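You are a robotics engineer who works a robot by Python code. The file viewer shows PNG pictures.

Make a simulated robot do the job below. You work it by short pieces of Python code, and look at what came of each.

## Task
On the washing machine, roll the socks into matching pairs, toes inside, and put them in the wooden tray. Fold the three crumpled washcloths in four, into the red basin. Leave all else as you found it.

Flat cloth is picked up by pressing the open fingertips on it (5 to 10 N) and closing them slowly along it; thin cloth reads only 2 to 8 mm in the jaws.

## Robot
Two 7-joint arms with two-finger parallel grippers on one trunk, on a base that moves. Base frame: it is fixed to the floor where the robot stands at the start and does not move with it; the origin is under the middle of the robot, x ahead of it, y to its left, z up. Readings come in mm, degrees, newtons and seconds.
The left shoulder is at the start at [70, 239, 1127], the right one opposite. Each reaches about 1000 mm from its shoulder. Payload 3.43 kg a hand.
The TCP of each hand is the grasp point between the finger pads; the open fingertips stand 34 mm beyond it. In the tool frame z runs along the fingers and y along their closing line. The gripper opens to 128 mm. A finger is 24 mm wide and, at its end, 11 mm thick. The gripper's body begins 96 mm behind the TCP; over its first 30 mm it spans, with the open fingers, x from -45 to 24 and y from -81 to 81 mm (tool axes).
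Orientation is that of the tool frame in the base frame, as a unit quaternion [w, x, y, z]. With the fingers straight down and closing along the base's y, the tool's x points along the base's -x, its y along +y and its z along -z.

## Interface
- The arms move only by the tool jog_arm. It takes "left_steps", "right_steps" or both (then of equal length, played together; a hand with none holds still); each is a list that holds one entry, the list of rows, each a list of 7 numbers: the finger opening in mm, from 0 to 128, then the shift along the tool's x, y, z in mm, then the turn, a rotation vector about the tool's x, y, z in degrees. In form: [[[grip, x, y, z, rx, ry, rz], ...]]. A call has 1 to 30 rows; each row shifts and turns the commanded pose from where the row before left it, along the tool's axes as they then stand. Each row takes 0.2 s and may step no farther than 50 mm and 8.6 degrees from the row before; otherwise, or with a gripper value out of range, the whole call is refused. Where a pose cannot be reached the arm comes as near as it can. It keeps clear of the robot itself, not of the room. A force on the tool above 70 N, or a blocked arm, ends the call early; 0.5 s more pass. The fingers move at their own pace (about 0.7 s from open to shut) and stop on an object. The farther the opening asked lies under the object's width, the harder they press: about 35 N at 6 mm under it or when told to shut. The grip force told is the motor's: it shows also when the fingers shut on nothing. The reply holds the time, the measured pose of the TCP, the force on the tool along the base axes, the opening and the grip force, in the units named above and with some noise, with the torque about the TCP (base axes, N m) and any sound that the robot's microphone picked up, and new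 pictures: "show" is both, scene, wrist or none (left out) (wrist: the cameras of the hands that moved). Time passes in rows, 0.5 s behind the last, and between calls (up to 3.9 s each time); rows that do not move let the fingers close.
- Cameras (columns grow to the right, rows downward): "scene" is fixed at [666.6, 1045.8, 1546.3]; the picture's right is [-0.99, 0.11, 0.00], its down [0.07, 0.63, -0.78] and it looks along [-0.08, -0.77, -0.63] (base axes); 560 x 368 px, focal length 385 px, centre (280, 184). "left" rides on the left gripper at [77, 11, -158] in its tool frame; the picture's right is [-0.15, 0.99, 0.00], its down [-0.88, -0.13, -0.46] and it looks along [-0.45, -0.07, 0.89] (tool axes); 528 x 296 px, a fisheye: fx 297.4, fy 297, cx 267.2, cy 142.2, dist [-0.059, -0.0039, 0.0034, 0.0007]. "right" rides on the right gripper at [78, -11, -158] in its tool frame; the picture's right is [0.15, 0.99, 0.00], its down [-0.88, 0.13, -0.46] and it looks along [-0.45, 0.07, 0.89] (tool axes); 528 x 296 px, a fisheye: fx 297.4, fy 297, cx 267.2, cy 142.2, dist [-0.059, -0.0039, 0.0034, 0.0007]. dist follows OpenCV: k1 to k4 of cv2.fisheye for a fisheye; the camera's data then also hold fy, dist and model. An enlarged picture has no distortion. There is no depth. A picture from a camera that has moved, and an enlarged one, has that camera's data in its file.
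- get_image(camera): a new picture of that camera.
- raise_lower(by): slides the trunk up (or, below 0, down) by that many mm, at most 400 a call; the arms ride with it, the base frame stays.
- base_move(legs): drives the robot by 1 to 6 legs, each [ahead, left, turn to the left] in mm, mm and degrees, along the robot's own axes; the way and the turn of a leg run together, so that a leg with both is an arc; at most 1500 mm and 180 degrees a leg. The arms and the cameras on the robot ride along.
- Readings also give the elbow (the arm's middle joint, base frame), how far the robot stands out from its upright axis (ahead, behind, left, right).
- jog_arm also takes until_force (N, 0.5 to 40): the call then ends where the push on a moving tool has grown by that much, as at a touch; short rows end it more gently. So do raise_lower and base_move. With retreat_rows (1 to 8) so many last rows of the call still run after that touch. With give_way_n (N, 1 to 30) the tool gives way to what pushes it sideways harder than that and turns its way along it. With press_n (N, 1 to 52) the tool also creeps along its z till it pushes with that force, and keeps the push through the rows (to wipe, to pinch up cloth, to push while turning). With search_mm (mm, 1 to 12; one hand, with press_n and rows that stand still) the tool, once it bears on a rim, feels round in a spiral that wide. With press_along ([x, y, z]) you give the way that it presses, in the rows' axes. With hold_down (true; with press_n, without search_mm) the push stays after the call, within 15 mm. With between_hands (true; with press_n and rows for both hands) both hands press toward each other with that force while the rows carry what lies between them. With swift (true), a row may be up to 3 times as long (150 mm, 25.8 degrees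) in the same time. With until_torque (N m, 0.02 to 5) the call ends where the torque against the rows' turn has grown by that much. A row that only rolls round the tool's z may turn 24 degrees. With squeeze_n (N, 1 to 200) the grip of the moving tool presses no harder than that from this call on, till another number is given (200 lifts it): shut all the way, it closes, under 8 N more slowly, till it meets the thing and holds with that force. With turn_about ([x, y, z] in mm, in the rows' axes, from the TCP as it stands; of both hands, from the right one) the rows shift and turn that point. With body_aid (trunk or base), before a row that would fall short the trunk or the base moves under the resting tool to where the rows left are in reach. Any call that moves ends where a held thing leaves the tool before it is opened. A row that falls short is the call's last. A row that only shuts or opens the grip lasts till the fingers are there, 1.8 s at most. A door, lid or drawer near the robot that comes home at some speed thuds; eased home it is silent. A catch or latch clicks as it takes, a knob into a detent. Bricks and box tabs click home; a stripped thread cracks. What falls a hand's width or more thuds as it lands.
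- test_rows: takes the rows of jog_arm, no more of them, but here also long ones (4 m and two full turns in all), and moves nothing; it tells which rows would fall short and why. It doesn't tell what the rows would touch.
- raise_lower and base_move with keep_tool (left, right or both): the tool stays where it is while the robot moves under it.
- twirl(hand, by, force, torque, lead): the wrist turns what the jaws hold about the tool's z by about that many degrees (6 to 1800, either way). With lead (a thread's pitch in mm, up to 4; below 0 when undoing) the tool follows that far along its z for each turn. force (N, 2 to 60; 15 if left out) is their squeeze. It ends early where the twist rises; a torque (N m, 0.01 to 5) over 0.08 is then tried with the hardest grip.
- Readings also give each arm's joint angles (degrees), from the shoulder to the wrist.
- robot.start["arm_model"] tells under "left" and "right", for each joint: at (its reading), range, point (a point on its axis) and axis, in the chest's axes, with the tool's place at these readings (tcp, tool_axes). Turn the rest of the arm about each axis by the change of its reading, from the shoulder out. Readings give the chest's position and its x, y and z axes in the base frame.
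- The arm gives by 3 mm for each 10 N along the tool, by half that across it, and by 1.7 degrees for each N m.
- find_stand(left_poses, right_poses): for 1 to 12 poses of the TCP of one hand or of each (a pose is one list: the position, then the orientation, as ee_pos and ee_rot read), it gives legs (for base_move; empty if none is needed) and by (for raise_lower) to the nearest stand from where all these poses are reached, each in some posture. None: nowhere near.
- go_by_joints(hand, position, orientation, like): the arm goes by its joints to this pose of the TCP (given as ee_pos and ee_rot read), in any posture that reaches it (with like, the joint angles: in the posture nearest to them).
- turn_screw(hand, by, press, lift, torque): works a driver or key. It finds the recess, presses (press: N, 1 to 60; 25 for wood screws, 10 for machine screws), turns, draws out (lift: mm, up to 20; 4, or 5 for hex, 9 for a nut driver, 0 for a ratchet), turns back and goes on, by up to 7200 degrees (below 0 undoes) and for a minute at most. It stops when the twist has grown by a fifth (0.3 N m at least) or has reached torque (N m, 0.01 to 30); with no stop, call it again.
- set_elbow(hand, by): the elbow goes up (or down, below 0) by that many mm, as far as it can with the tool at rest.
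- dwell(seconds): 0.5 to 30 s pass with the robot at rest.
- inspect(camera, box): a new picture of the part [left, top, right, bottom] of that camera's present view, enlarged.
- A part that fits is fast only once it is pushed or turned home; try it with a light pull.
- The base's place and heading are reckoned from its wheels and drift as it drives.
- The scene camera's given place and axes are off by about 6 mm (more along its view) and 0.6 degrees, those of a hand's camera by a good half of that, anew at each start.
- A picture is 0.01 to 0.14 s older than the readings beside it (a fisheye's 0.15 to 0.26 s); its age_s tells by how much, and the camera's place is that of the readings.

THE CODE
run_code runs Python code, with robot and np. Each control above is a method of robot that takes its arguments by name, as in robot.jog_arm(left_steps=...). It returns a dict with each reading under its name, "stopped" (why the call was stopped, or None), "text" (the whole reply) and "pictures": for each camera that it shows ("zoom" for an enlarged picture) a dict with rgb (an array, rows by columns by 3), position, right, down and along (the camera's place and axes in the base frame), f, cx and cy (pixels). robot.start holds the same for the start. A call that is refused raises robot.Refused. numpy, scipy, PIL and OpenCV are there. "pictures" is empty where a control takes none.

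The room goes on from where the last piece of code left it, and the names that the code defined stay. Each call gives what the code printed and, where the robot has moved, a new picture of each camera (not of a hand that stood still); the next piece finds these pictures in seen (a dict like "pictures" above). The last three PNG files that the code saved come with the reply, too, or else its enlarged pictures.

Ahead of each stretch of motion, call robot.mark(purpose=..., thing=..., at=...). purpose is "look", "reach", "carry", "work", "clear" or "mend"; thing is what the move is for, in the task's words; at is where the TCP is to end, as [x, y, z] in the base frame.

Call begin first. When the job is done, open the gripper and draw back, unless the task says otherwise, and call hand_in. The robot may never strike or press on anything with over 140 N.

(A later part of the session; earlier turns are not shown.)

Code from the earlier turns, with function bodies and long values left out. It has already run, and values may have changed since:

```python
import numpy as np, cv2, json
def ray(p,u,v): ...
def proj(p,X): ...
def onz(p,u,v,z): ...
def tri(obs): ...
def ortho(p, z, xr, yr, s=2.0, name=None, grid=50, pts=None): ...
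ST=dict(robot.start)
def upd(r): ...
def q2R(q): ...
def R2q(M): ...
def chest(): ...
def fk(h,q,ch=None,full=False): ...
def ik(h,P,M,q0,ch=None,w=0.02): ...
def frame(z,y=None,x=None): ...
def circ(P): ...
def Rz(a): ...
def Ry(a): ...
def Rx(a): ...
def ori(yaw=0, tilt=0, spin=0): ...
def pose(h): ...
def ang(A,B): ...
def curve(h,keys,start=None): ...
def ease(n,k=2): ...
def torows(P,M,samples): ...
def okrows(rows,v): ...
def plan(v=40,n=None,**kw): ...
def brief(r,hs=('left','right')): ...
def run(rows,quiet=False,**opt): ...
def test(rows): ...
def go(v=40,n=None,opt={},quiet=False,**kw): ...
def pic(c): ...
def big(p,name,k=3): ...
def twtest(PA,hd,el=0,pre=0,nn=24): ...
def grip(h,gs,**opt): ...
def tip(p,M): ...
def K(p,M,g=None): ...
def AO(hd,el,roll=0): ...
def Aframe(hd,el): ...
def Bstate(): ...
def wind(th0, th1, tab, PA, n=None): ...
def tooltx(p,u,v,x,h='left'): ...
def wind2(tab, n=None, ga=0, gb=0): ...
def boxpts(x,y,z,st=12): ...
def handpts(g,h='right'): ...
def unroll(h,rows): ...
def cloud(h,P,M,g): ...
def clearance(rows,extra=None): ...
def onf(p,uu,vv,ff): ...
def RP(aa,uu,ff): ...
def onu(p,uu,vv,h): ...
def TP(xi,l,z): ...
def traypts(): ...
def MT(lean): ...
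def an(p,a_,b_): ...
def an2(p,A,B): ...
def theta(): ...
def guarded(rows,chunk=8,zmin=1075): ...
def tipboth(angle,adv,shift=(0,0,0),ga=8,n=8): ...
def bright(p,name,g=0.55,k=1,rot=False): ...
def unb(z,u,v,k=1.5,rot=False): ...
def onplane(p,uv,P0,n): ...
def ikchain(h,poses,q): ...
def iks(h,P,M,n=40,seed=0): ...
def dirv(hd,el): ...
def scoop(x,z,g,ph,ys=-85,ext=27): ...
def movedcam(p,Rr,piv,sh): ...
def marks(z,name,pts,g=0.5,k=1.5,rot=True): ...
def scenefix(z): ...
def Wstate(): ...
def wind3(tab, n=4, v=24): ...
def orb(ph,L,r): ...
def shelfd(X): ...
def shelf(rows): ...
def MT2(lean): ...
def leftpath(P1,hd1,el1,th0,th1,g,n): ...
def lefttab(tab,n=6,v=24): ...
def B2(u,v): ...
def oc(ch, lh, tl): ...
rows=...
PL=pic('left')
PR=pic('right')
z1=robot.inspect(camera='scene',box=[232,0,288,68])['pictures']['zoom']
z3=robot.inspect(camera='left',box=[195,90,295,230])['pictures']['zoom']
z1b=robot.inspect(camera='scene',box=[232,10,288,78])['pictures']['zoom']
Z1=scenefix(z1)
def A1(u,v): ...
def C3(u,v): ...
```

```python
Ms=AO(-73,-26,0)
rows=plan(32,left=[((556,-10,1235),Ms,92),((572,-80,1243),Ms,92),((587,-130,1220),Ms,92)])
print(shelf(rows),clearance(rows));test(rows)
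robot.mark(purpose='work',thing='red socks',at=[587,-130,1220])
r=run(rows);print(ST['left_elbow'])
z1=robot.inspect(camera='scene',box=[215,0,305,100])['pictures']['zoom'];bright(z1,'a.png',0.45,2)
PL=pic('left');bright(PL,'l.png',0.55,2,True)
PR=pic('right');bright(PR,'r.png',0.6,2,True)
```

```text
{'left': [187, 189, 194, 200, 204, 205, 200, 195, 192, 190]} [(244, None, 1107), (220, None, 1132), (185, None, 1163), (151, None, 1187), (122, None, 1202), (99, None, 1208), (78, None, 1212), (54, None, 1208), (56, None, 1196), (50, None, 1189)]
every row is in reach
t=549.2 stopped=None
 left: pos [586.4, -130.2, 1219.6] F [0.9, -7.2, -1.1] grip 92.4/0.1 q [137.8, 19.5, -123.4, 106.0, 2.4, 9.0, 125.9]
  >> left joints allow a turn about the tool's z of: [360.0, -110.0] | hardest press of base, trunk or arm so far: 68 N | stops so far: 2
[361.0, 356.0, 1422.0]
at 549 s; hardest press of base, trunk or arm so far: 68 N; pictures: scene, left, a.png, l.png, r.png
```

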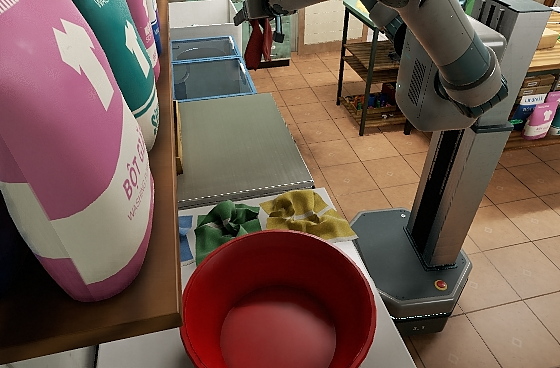

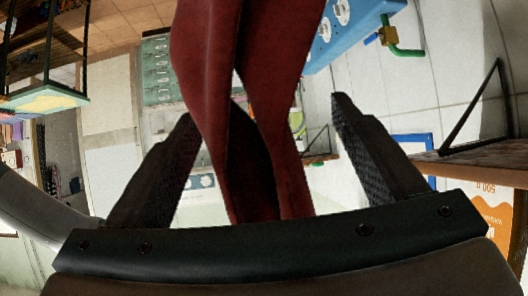

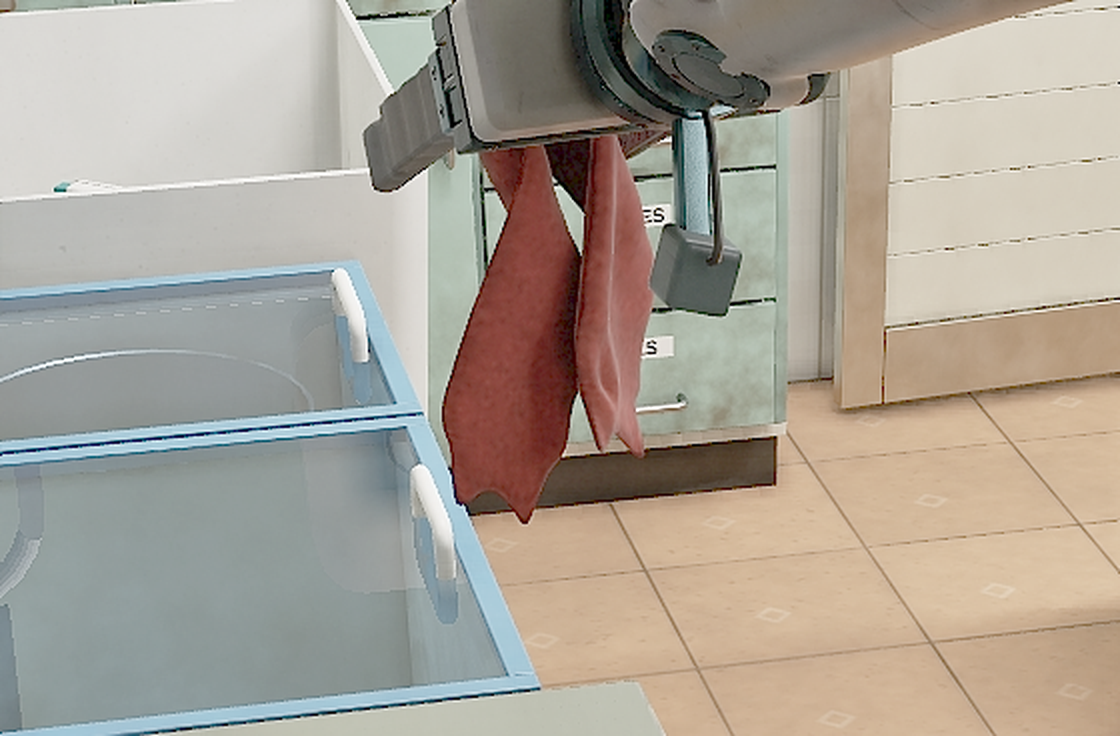

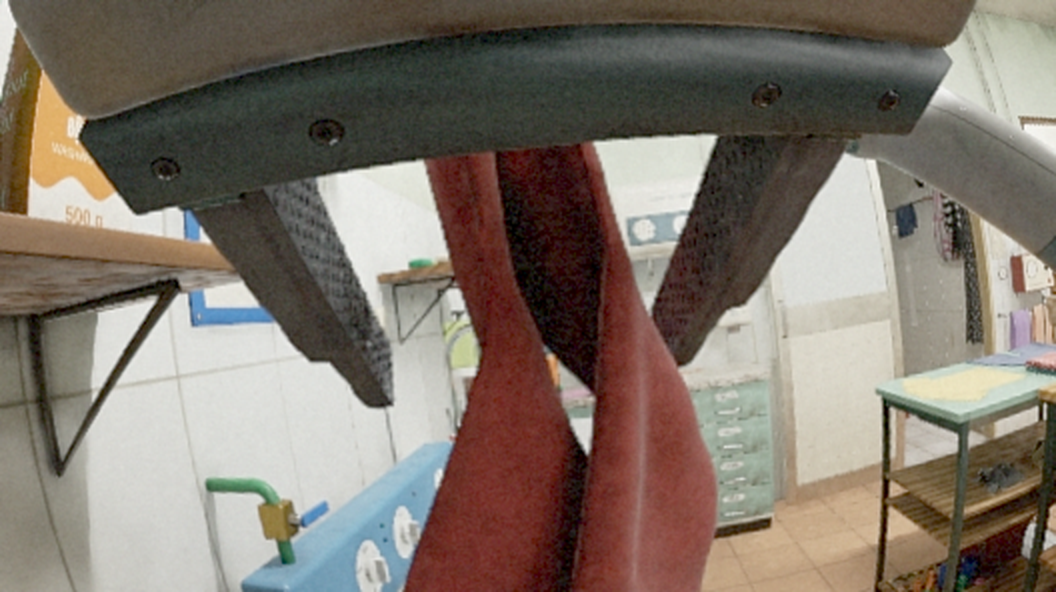

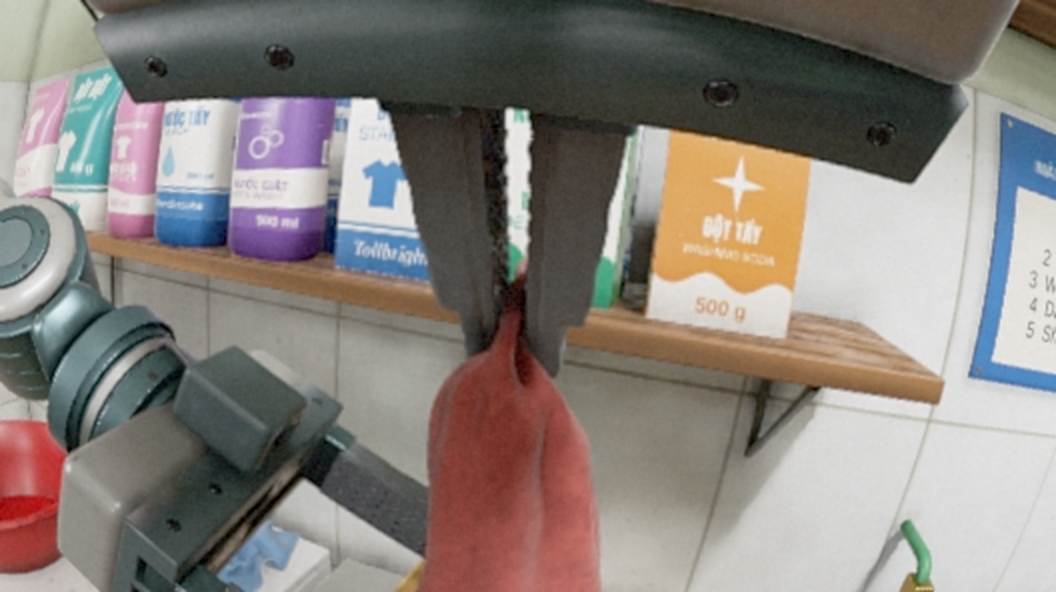

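```python
r0=[[60,0,1,0,0,0,0],[30,0,1,0,0,0,0],[13,0,1,0,0,0,0],[13,0,0,0,0,0,0]]
r1=[[13,d,0.5,0,0,0,0] for d in (6,12,14,14,14,12,6)]
robot.mark(purpose='work',thing='red socks',at=[582,-96,1150])
r=run({'left':r0+r1})
z1=robot.inspect(camera='scene',box=[215,0,305,100])['pictures']['zoom'];bright(z1,'a.png',0.45,2)
PL=pic('left');bright(PL,'l.png',0.5,2,True)
PR=pic('right');bright(PR,'r.png',0.6,2,True)
```

```text
t=554.7 stopped=None
 left: pos [583.3, -95.5, 1149.2] F [1.1, -7.8, -1.1] grip 13.5/0.0 q [131.3, 24.7, -124.2, 113.0, 0.0, 3.2, 120.2]
  >> left joints allow a turn about the tool's z of: [360.0, -130.0] | hardest press of base, trunk or arm so far: 68 N | stops so far: 2
at 555 s; hardest press of base, trunk or arm so far: 68 N; pictures: scene, left, a.png, l.png, r.png
```

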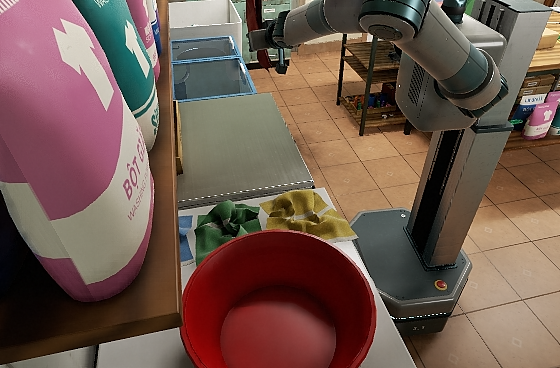

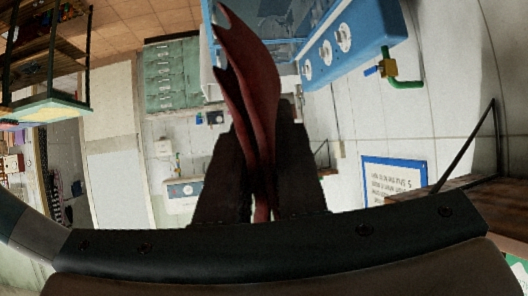

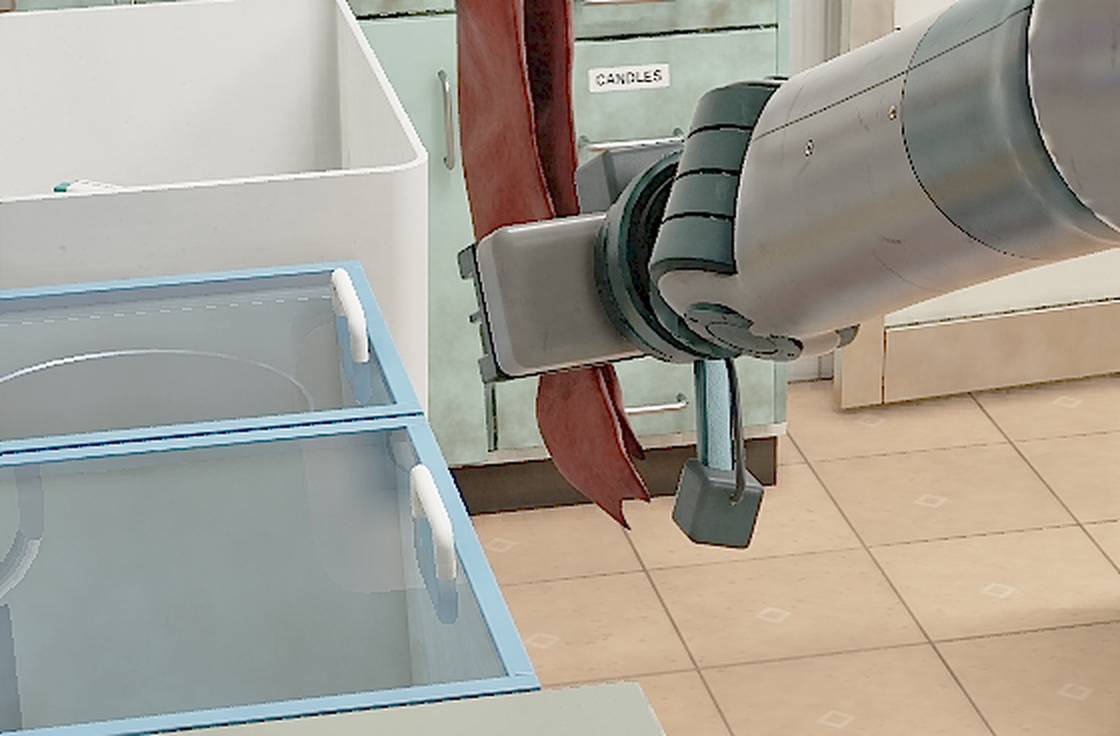

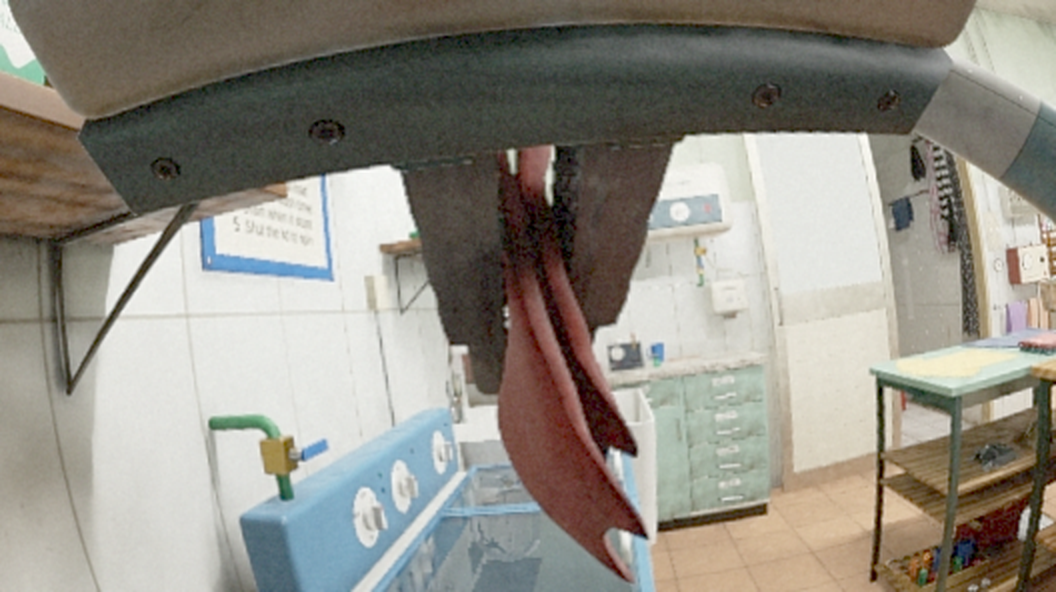

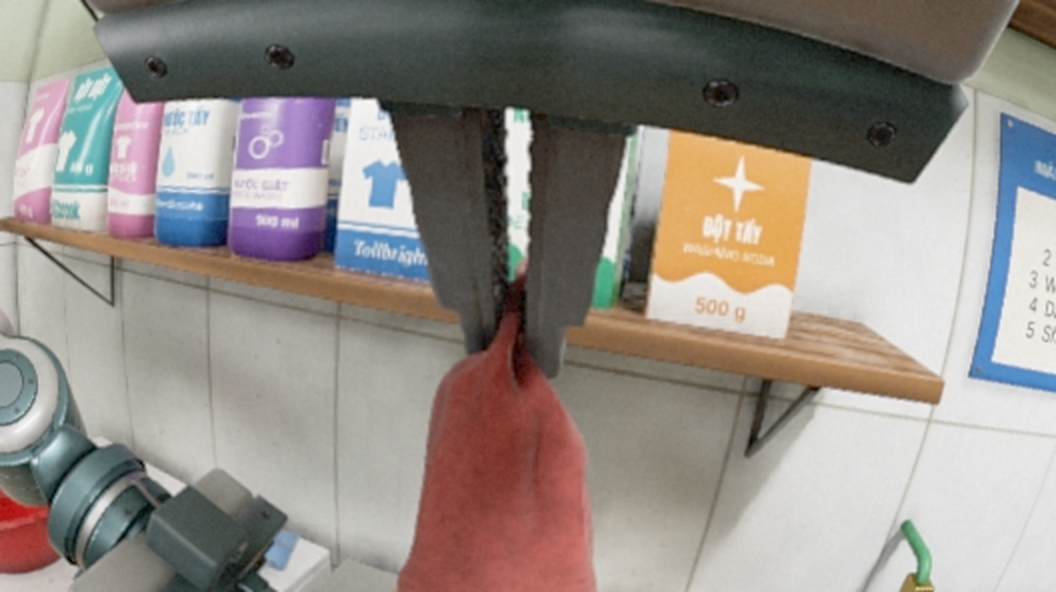

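```python
Z1=scenefix(z1);P,M=pose('left')
def A1(u,v): return unb(z1,u,v,2)
for nm,a_,b_ in [('B tip1',(627,527),(632,578)),('B tip2',(650,500),(645,535)),('T tip',(645,458),(636,455)),('B bulge',(538,410),(499,410))]:
    X,e=tri([(Z1,*A1(*a_)),(PL,*unb(PL,*b_,2,True))]);print(nm,X,e,(M.T@(X-P)).round())
z3=robot.inspect(camera='left',box=[190,0,310,150])['pictures']['zoom'];bright(z3,'c.png',0.42,1.8,True)
z1=robot.inspect(camera='scene',box=[240,35,290,80])['pictures']['zoom'];bright(z1,'a.png',0.42,2)
z2=robot.inspect(camera='right',box=[200,0,400,80])['pictures']['zoom'];bright(z2,'b.png',0.7,1.5,True)
```

```text
B tip1 [ 555.9  -62.6 1078.9] [0.8, 0.8] [ 80. -17.  -4.]
B tip2 [ 549.4  -31.  1103.7] [0.0, 0.0] [ 72. -14. -44.]
T tip [ 550.4  -38.3 1118.1] [0.2, 0.2] [ 56. -15. -44.]
B bulge [ 589.7  -81.  1123. ] [0.3, 0.3] [29. 10.  1.]
at 555 s; hardest press of base, trunk or arm so far: 68 N; pictures: c.png, a.png, b.png
```

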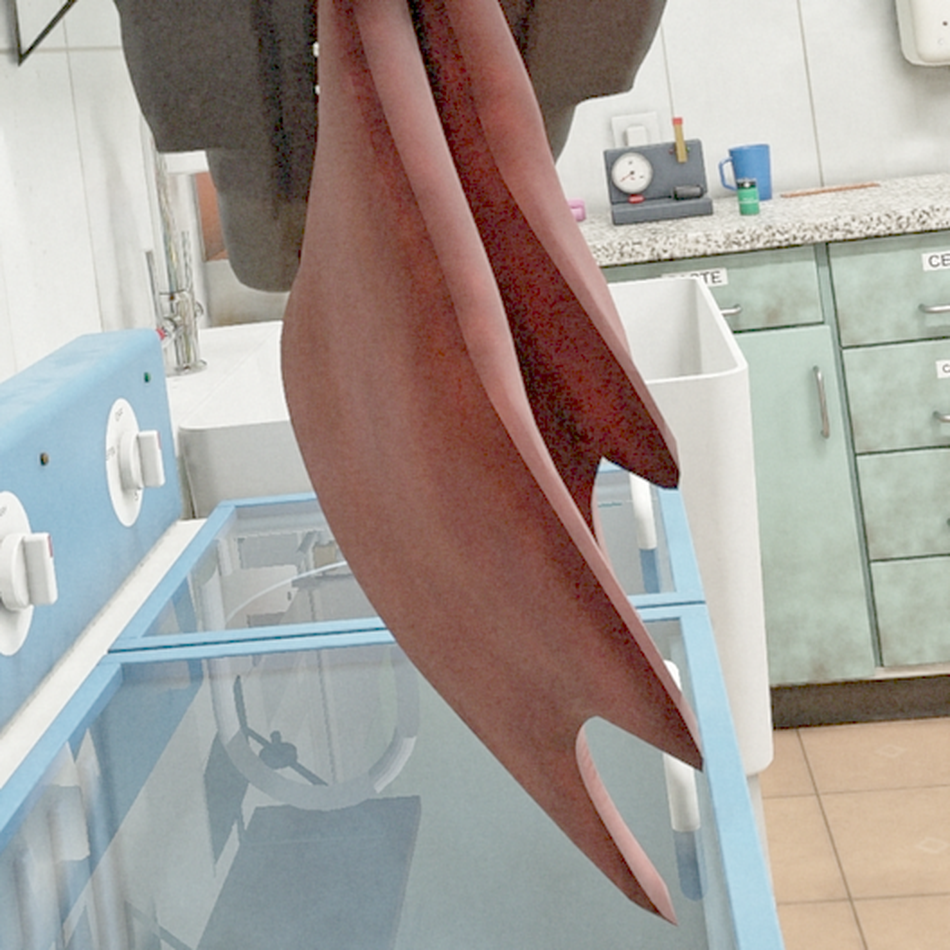

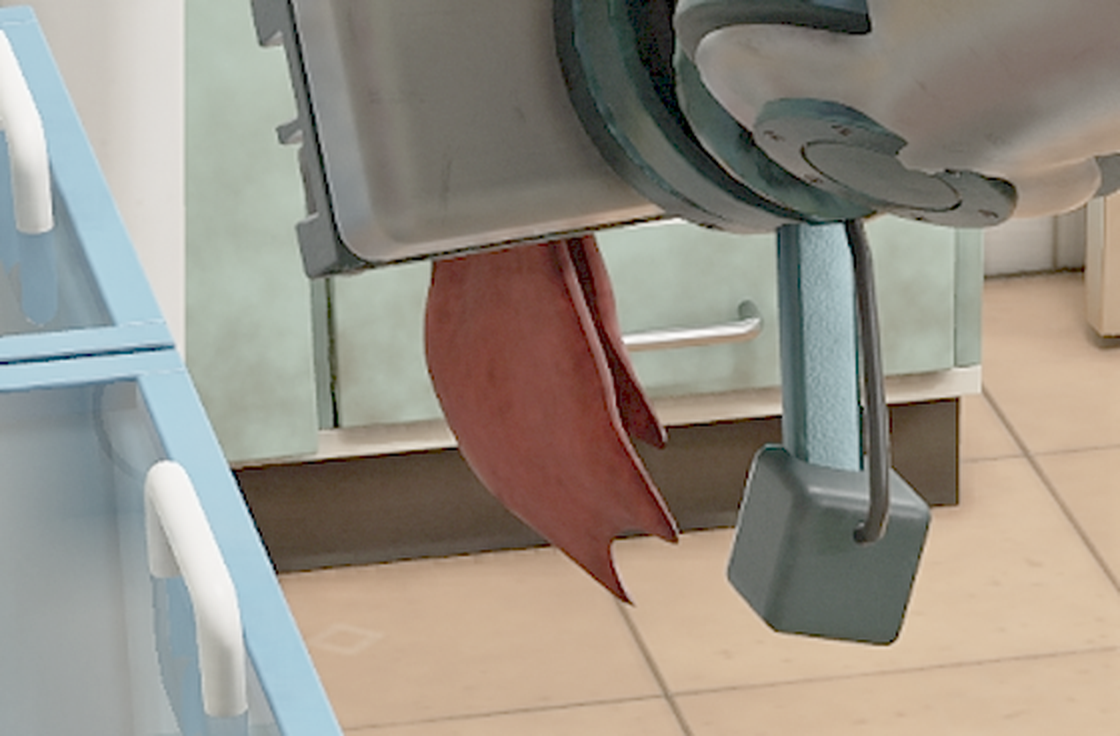

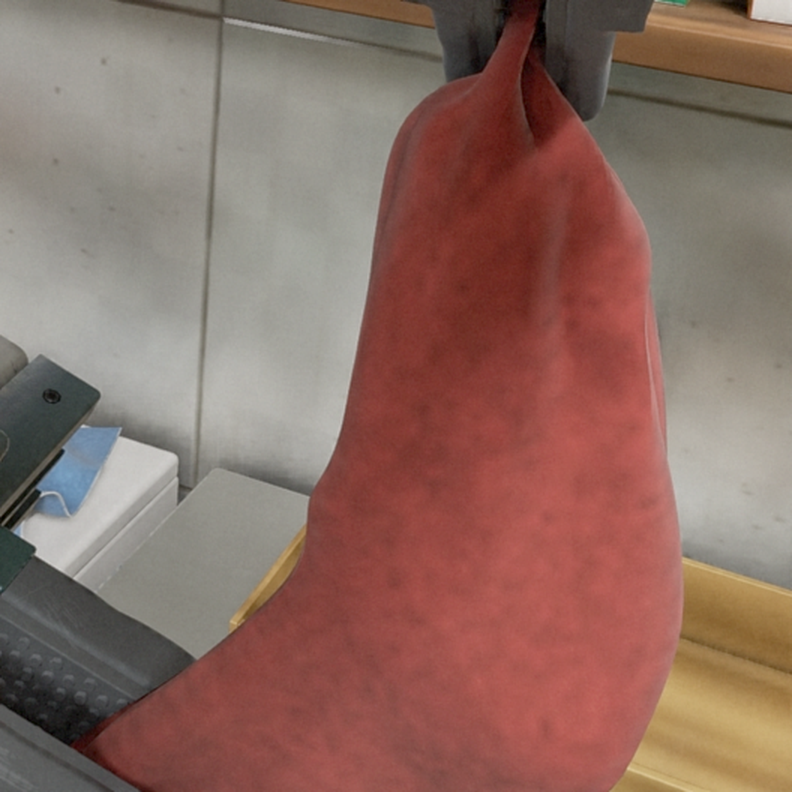

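```python
P,M=pose('left')
Pt=P+M@np.array([35,-2,-37.])
rows=plan(12,left=[(P+M@np.array([12,0,-14.]),AO(-73,-28,0),21),(Pt,AO(-73,-31,0),21)])
robot.mark(purpose='work',thing='red socks',at=list(map(float,Pt.round())))
r=run(rows)
PL=pic('left');z3=robot.inspect(camera='left',box=[200,30,320,200])['pictures']['zoom'];bright(z3,'c.png',0.42,1.8,True)
z1=robot.inspect(camera='scene',box=[225,10,300,85])['pictures']['zoom'];bright(z1,'a.png',0.42,2)
z2=robot.inspect(camera='right',box=[200,0,400,80])['pictures']['zoom'];bright(z2,'b.png',0.7,1.5,True)
```

```text
t=556.9 stopped=None
 left: pos [567.0, -49.8, 1134.5] F [1.1, -7.1, -1.5] grip 21.4/0.2 q [136.4, 27.5, -130.3, 117.0, 0.2, 6.5, 119.7]
  >> left joints allow a turn about the tool's z of: [360.0, -120.0] | hardest press of base, trunk or arm so far: 68 N | stops so far: 2
at 557 s; hardest press of base, trunk or arm so far: 68 N; pictures: scene, left, c.png, a.png, b.png
```

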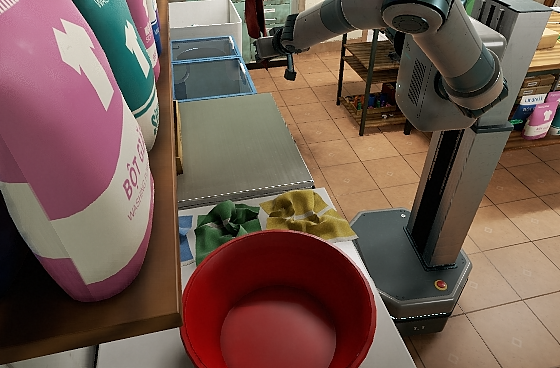

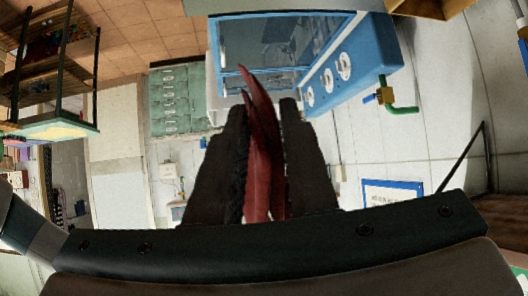

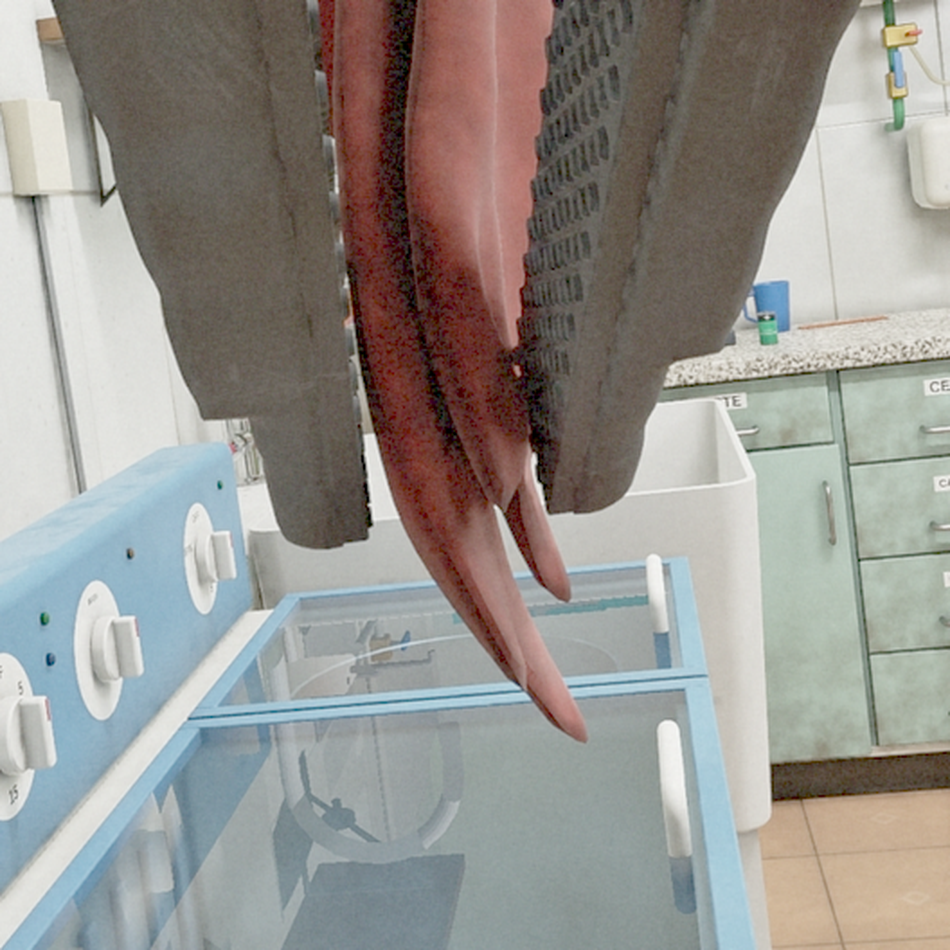

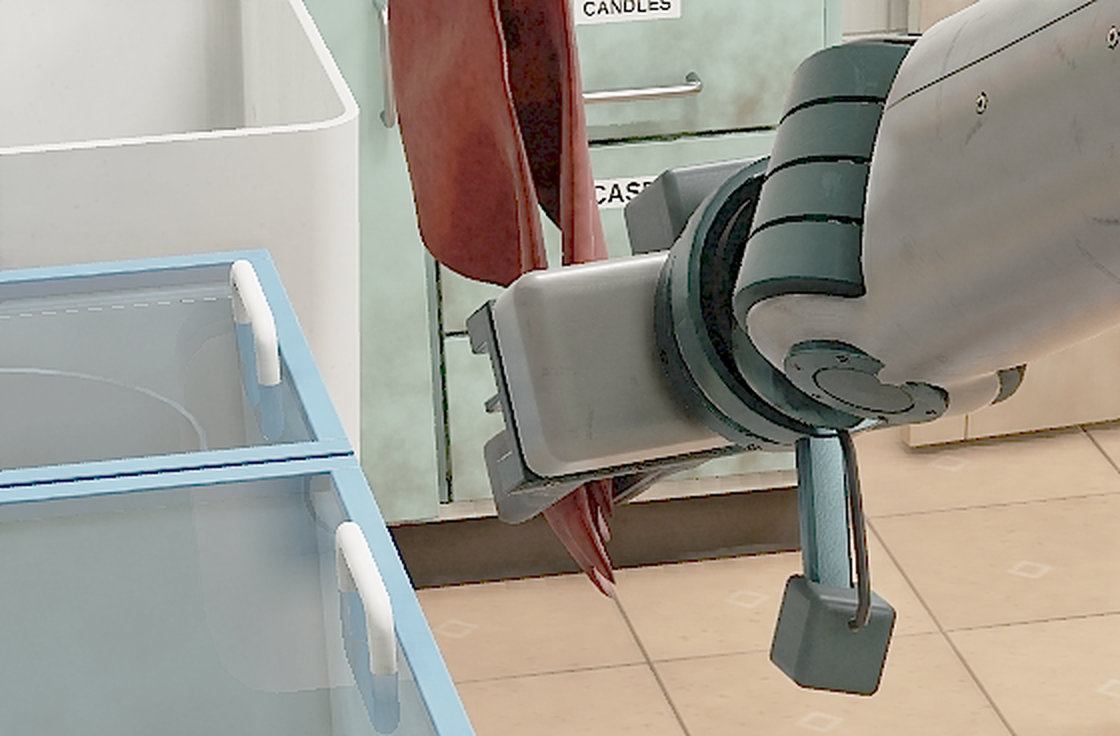

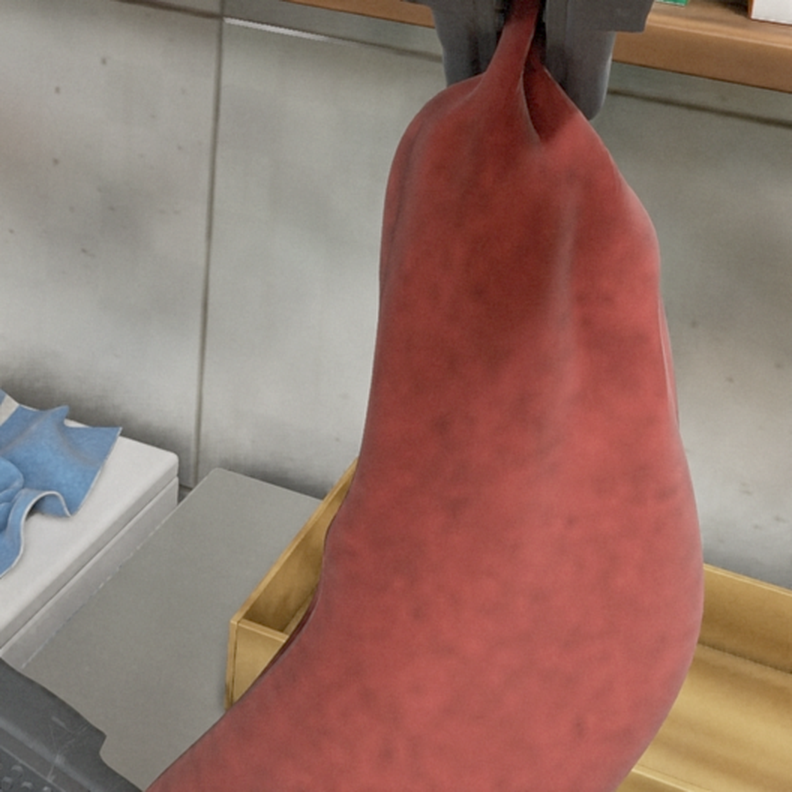

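```python
Z1=scenefix(z1);P,M=pose('left')
def A1(u,v): return unb(z1,u,v,2)
def C3(u,v): return unb(z3,u,v,1.8,True)
for nm,a_,b_ in [('B tip far',(611,597),(586,742)),('B tip palm',(613,582),(526,690)),('T tip far',(608,541),(569,600)),('T tip palm',(609,515),(502,512))]:
    X,e=tri([(Z1,*A1(*a_)),(z3,*C3(*b_))]);print(nm,X,e,(M.T@(X-P)).round())
for nm,b_ in [('B tip far',(586,742)),('B tip palm',(526,690)),('T tip far',(569,600)),('T tip palm',(502,512))]:
    o,d=ray(z3,*C3(*b_));o=M.T@(o-P);d=M.T@d
    print(nm,[(o+d*(zz-o[2])/d[2]).round(0) for zz in (-10,10,30,50)])
```

```text
B tip far [ 559.5  -76.5 1075.9] [0.6, 0.6] [ 38. -15.  50.]
B tip palm [ 560.9  -48.7 1092.4] [0.4, 0.4] [38. -6. 19.]
T tip far [ 559.8  -77.6 1094.1] [0.1, 0.1] [ 22. -15.  42.]
T tip palm [ 561.5  -51.  1112.4] [0.3, 0.3] [19. -6. 11.]
B tip far [array([ 50.,  -7., -10.]), array([ 47., -10.,  10.]), array([ 43., -12.,  30.]), array([ 39., -15.,  50.])]
B tip palm [array([ 45.,  -3., -10.]), array([40., -5., 10.]), array([36., -6., 30.]), array([31., -8., 50.])]
T tip far [array([ 37.,  -8., -10.]), array([ 31., -11.,  10.]), array([ 25., -14.,  30.]), array([ 20., -16.,  50.])]
T tip palm [array([ 27.,  -3., -10.]), array([20., -5., 10.]), array([13., -7., 30.]), array([ 6., -9., 50.])]
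at 557 s; hardest press of base, trunk or arm so far: 68 N; pictures: none, as the robot has not moved
```

```python
r=run({'left':[[14,-1,-1,7,0,0,0],[0,0,0,0,0,0,0]]},squeeze_n=35)
z3=robot.inspect(camera='left',box=[200,30,320,200])['pictures']['zoom'];bright(z3,'c.png',0.42,1.5,True)
THN=0;print(np.round(Wstate(),1))
```

```text
t=558.3 stopped=None
 left: pos [567.7, -56.4, 1131.6] F [1.2, -6.6, -1.2] grip 4.0/35.0 q [136.0, 26.6, -130.0, 116.8, 0.4, 5.8, 119.7]
  >> left joints allow a turn about the tool's z of: [360.0, -120.0] | hardest press of base, trunk or arm so far: 68 N | stops so far: 2
[ 5.6770e+02 -5.6400e+01  1.1316e+03 -0.0000e+00 -7.2900e+01 -3.1000e+01
 -3.9700e+01  2.0620e+02  3.2800e+01  1.7000e+01 -3.7700e+01 -2.0000e-01]
at 558 s; hardest press of base, trunk or arm so far: 68 N; pictures: scene, left, c.png
```

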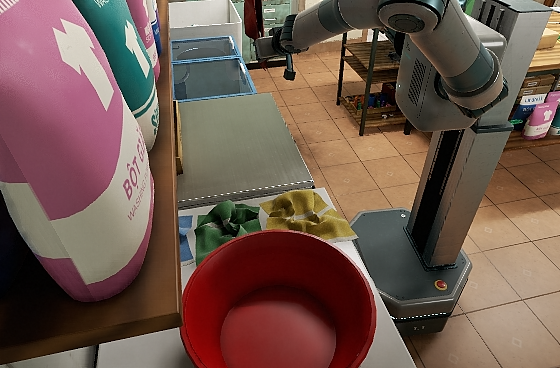

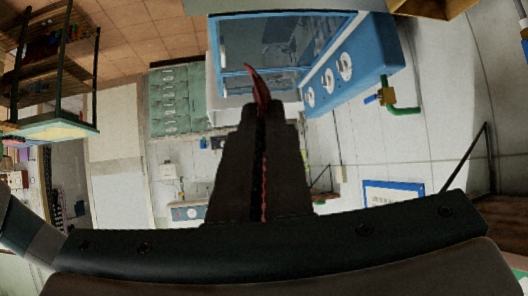

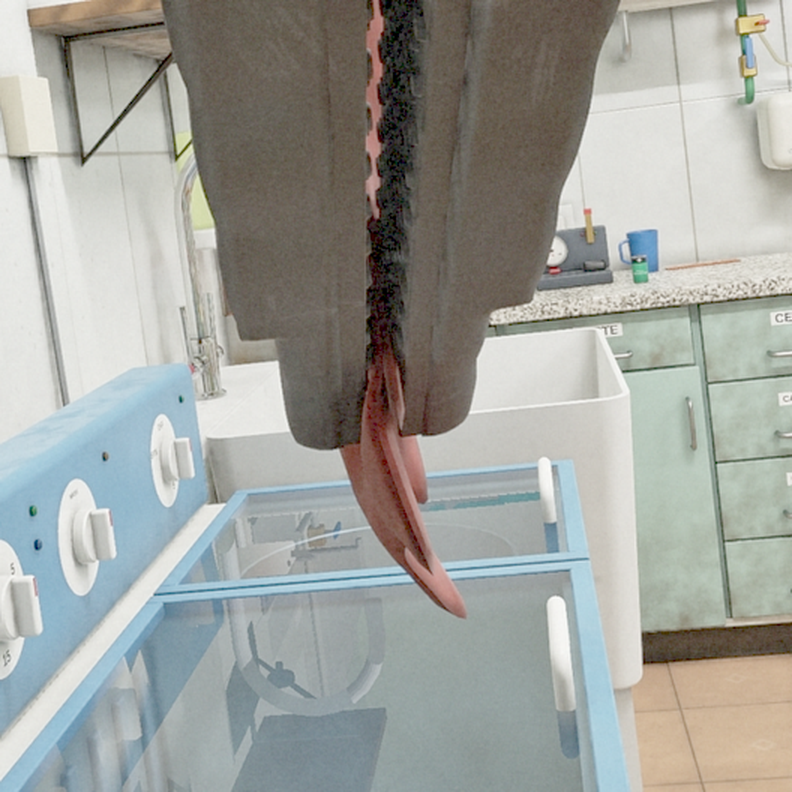

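```python
w0=Wstate()
tab=[[0]+w0,[1,585,-58,1100,-90,-73,-22,-36,200,-10,17,-35,0]]
rows=wind3(tab)
print(len(rows['left']),shelf(rows),clearance(rows));test(rows)
robot.mark(purpose='work',thing='red socks',at=[585,-58,1100])
ok=guarded(rows,chunk=30);THN=-90
print(np.round(Wstate(),0).tolist())
P,M=pose('right');a,u,f=Aframe(-73,-22)
d=M.T@u
r=run({'right':[[0]+list(map(float,d*5))+[0,0,0]]*12},until_force=3)
print(np.round(Wstate(),0).tolist(),ST['left_force'])
z1=robot.inspect(camera='scene',box=[215,0,305,100])['pictures']['zoom'];bright(z1,'a.png',0.45,2)
PL=pic('left');bright(PL,'l.png',0.5,2)
PR=pic('right');bright(PR,'r.png',0.6,2,True)
```

```text
13 {'left': [208, 210, 215, 216, 214, 214, 216, 218, 210, 203, 198, 197, 196], 'right': [215, 217, 220, 222, 225, 228, 231, 234, 237, 239, 242, 244, 245]} [(153, None, 1102), (150, None, 1100), (143, None, 1096), (133, None, 1093), (124, None, 1090), (117, None, 1087), (112, None, 1084), (109, None, 1079), (109, None, 1072), (111, None, 1067), (115, None, 1063), (117, None, 1061), (118, None, 1061)]
every row is in reach
30 [399.0, 444.0, 1314.0] [122.1, 32.2, -122.4, 117.5, -45.7, -1.8, 65.1] [0.9, -8.1, -0.3] [-0.5, 0.7, 0.2]
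[586.0, -58.0, 1100.0, -90.0, -73.0, -22.0, -36.0, 200.0, -11.0, 17.0, -35.0, 0.0]
t=564.6 stopped=stopped in row 9 (right hand): the force on the tool changed by as much as was asked; the commanded pose now lies on the row's line, as far along as the tool got
 right: pos [564.8, -120.0, 1350.0] F [-0.9, 1.6, -0.6] grip 6.9/30.5 q [136.9, 39.8, -86.3, 114.2, -91.3, 78.4, -116.5]
  >> right joints allow a turn about the tool's z of: [290.0, -50.0] | hardest press of base, trunk or arm so far: 68 N | stops so far: 2 | stopped in row 9 (right hand): the force on the tool changed by as much as was asked; the commanded pose now lies on the row's line, as far along as the tool got
[586.0, -58.0, 1101.0, -90.0, -73.0, -22.0, -35.0, 233.0, -11.0, 17.0, -35.0, 0.0] [1.0, -8.2, 1.6]
at 565 s; hardest press of base, trunk or arm so far: 68 N; pictures: scene, right, left, a.png, l.png, r.png
```

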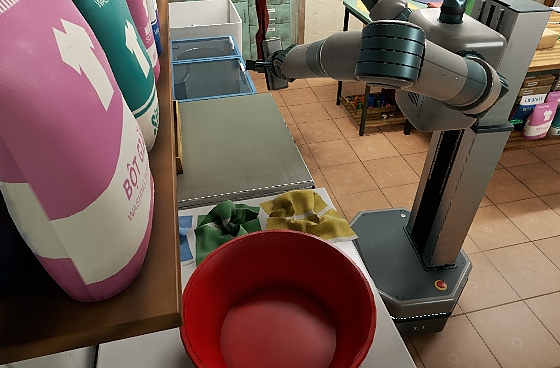

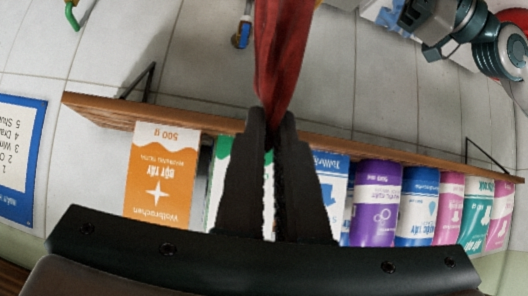

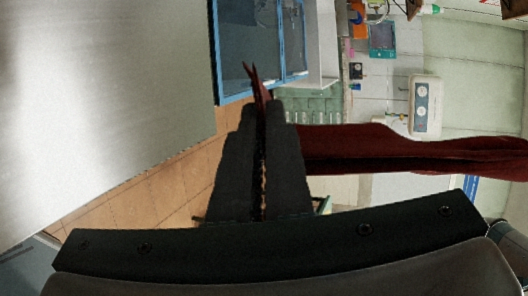

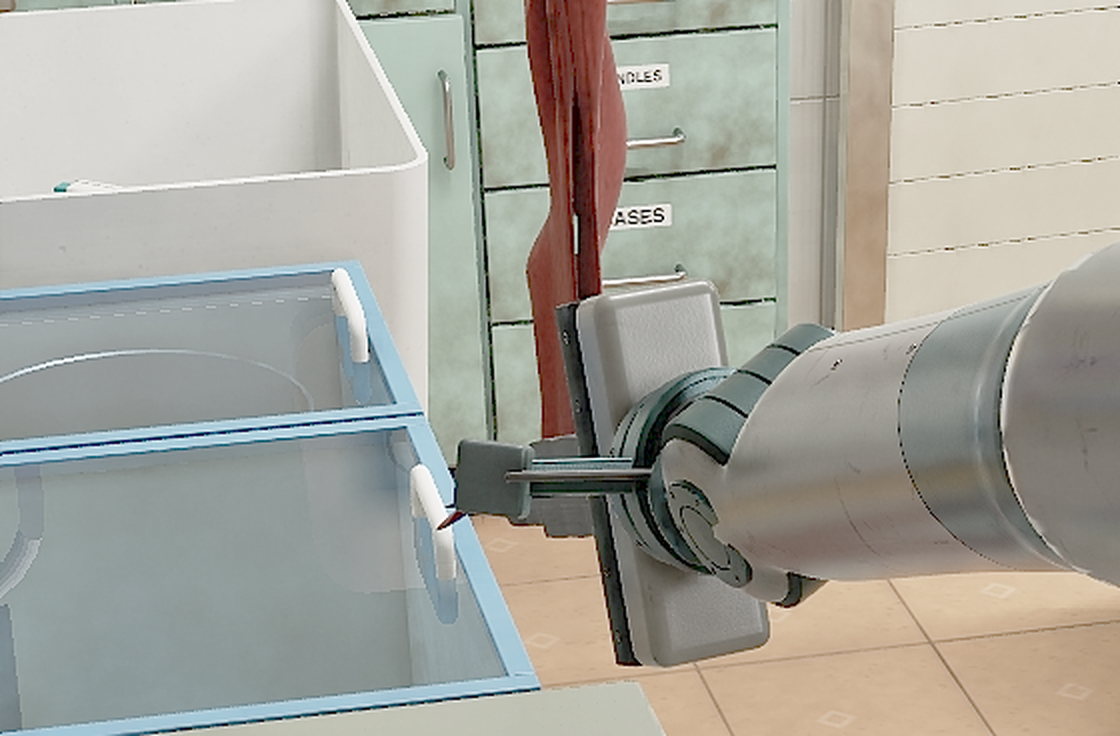

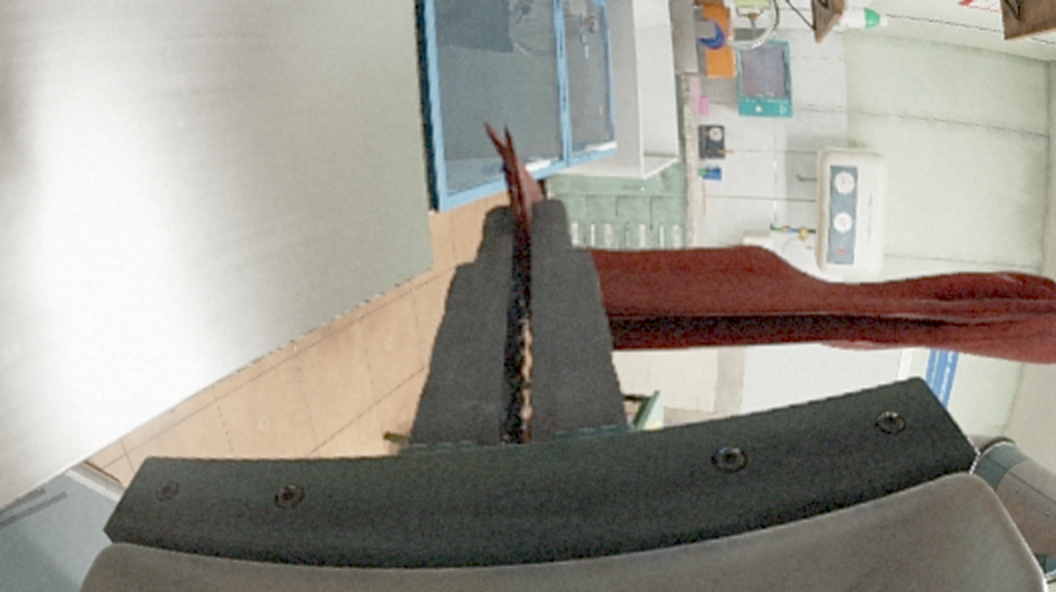

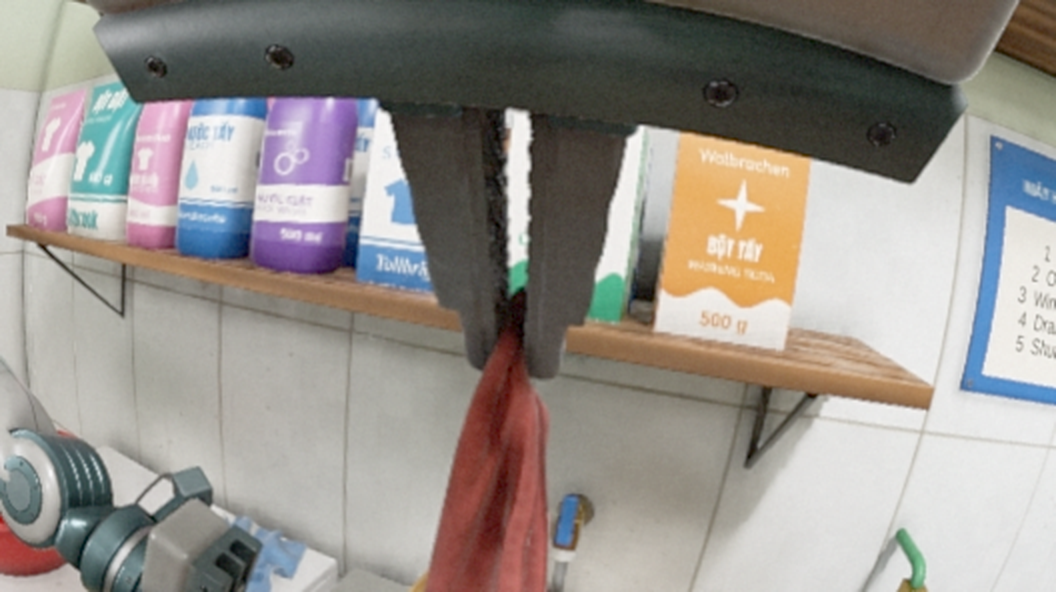

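```python
w0=Wstate()
tab=[[0]+w0,[1,592,-58,1108,-180,-73,-15,-19,203,-15,17,-37,0],[2,598,-56,1120,-270,-73,-8,0,175,-17,17,-40,0]]
rows=wind3(tab)
print(len(rows['left']),shelf(rows),clearance(rows));test(rows)
robot.mark(purpose='work',thing='red socks',at=[598,-56,1120])
ok=guarded(rows,chunk=13);THN=-270
print(np.round(Wstate(),0).tolist())
z1=robot.inspect(camera='scene',box=[215,0,305,100])['pictures']['zoom'];bright(z1,'a.png',0.45,2)
PL=pic('left');bright(PL,'l.png',0.5,2)
PR=pic('right');bright(PR,'r.png',0.6,2,True)
```

```text
24 {'left': [195, 194, 196, 199, 199, 200, 204, 210, 219, 226, 221, 217, 214, 213, 214, 215, 210, 205, 202, 202, 204, 206, 209, 211], 'right': [243, 243, 243, 243, 244, 244, 244, 244, 244, 244, 244, 244, 244, 244, 244, 243, 243, 243, 242, 242, 242, 241, 241, 241]} [(148, None, 1059), (147, None, 1056), (142, None, 1051), (140, None, 1048), (140, None, 1048), (143, None, 1048), (148, None, 1051), (149, None, 1056), (143, None, 1062), (139, None, 1067), (138, None, 1074), (141, None, 1083), (141, None, 1073), (140, None, 1065), (142, None, 1058), (146, None, 1053), (148, None, 1047), (138, None, 1044), (130, None, 1042), (124, None, 1042), (120, None, 1044), (118, None, 1048), (119, None, 1051), (119, None, 1053)]
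every row is in reach
13 [398.0, 434.0, 1328.0] [124.4, 30.4, -129.6, 117.4, -76.0, -15.3, -3.5] [1.1, -8.6, 1.6] [-1.0, 1.0, -2.4]
26 [403.0, 448.0, 1301.0] [120.4, 32.8, -126.4, 117.1, -75.4, -18.9, -88.9] [1.6, -9.1, 3.3] [-0.9, 0.2, -3.3]
[597.0, -56.0, 1121.0, -270.0, -73.0, -8.0, 0.0, 174.0, -17.0, 17.0, -40.0, 0.0]
at 570 s; hardest press of base, trunk or arm so far: 68 N; pictures: scene, right, left, a.png, l.png, r.png
```

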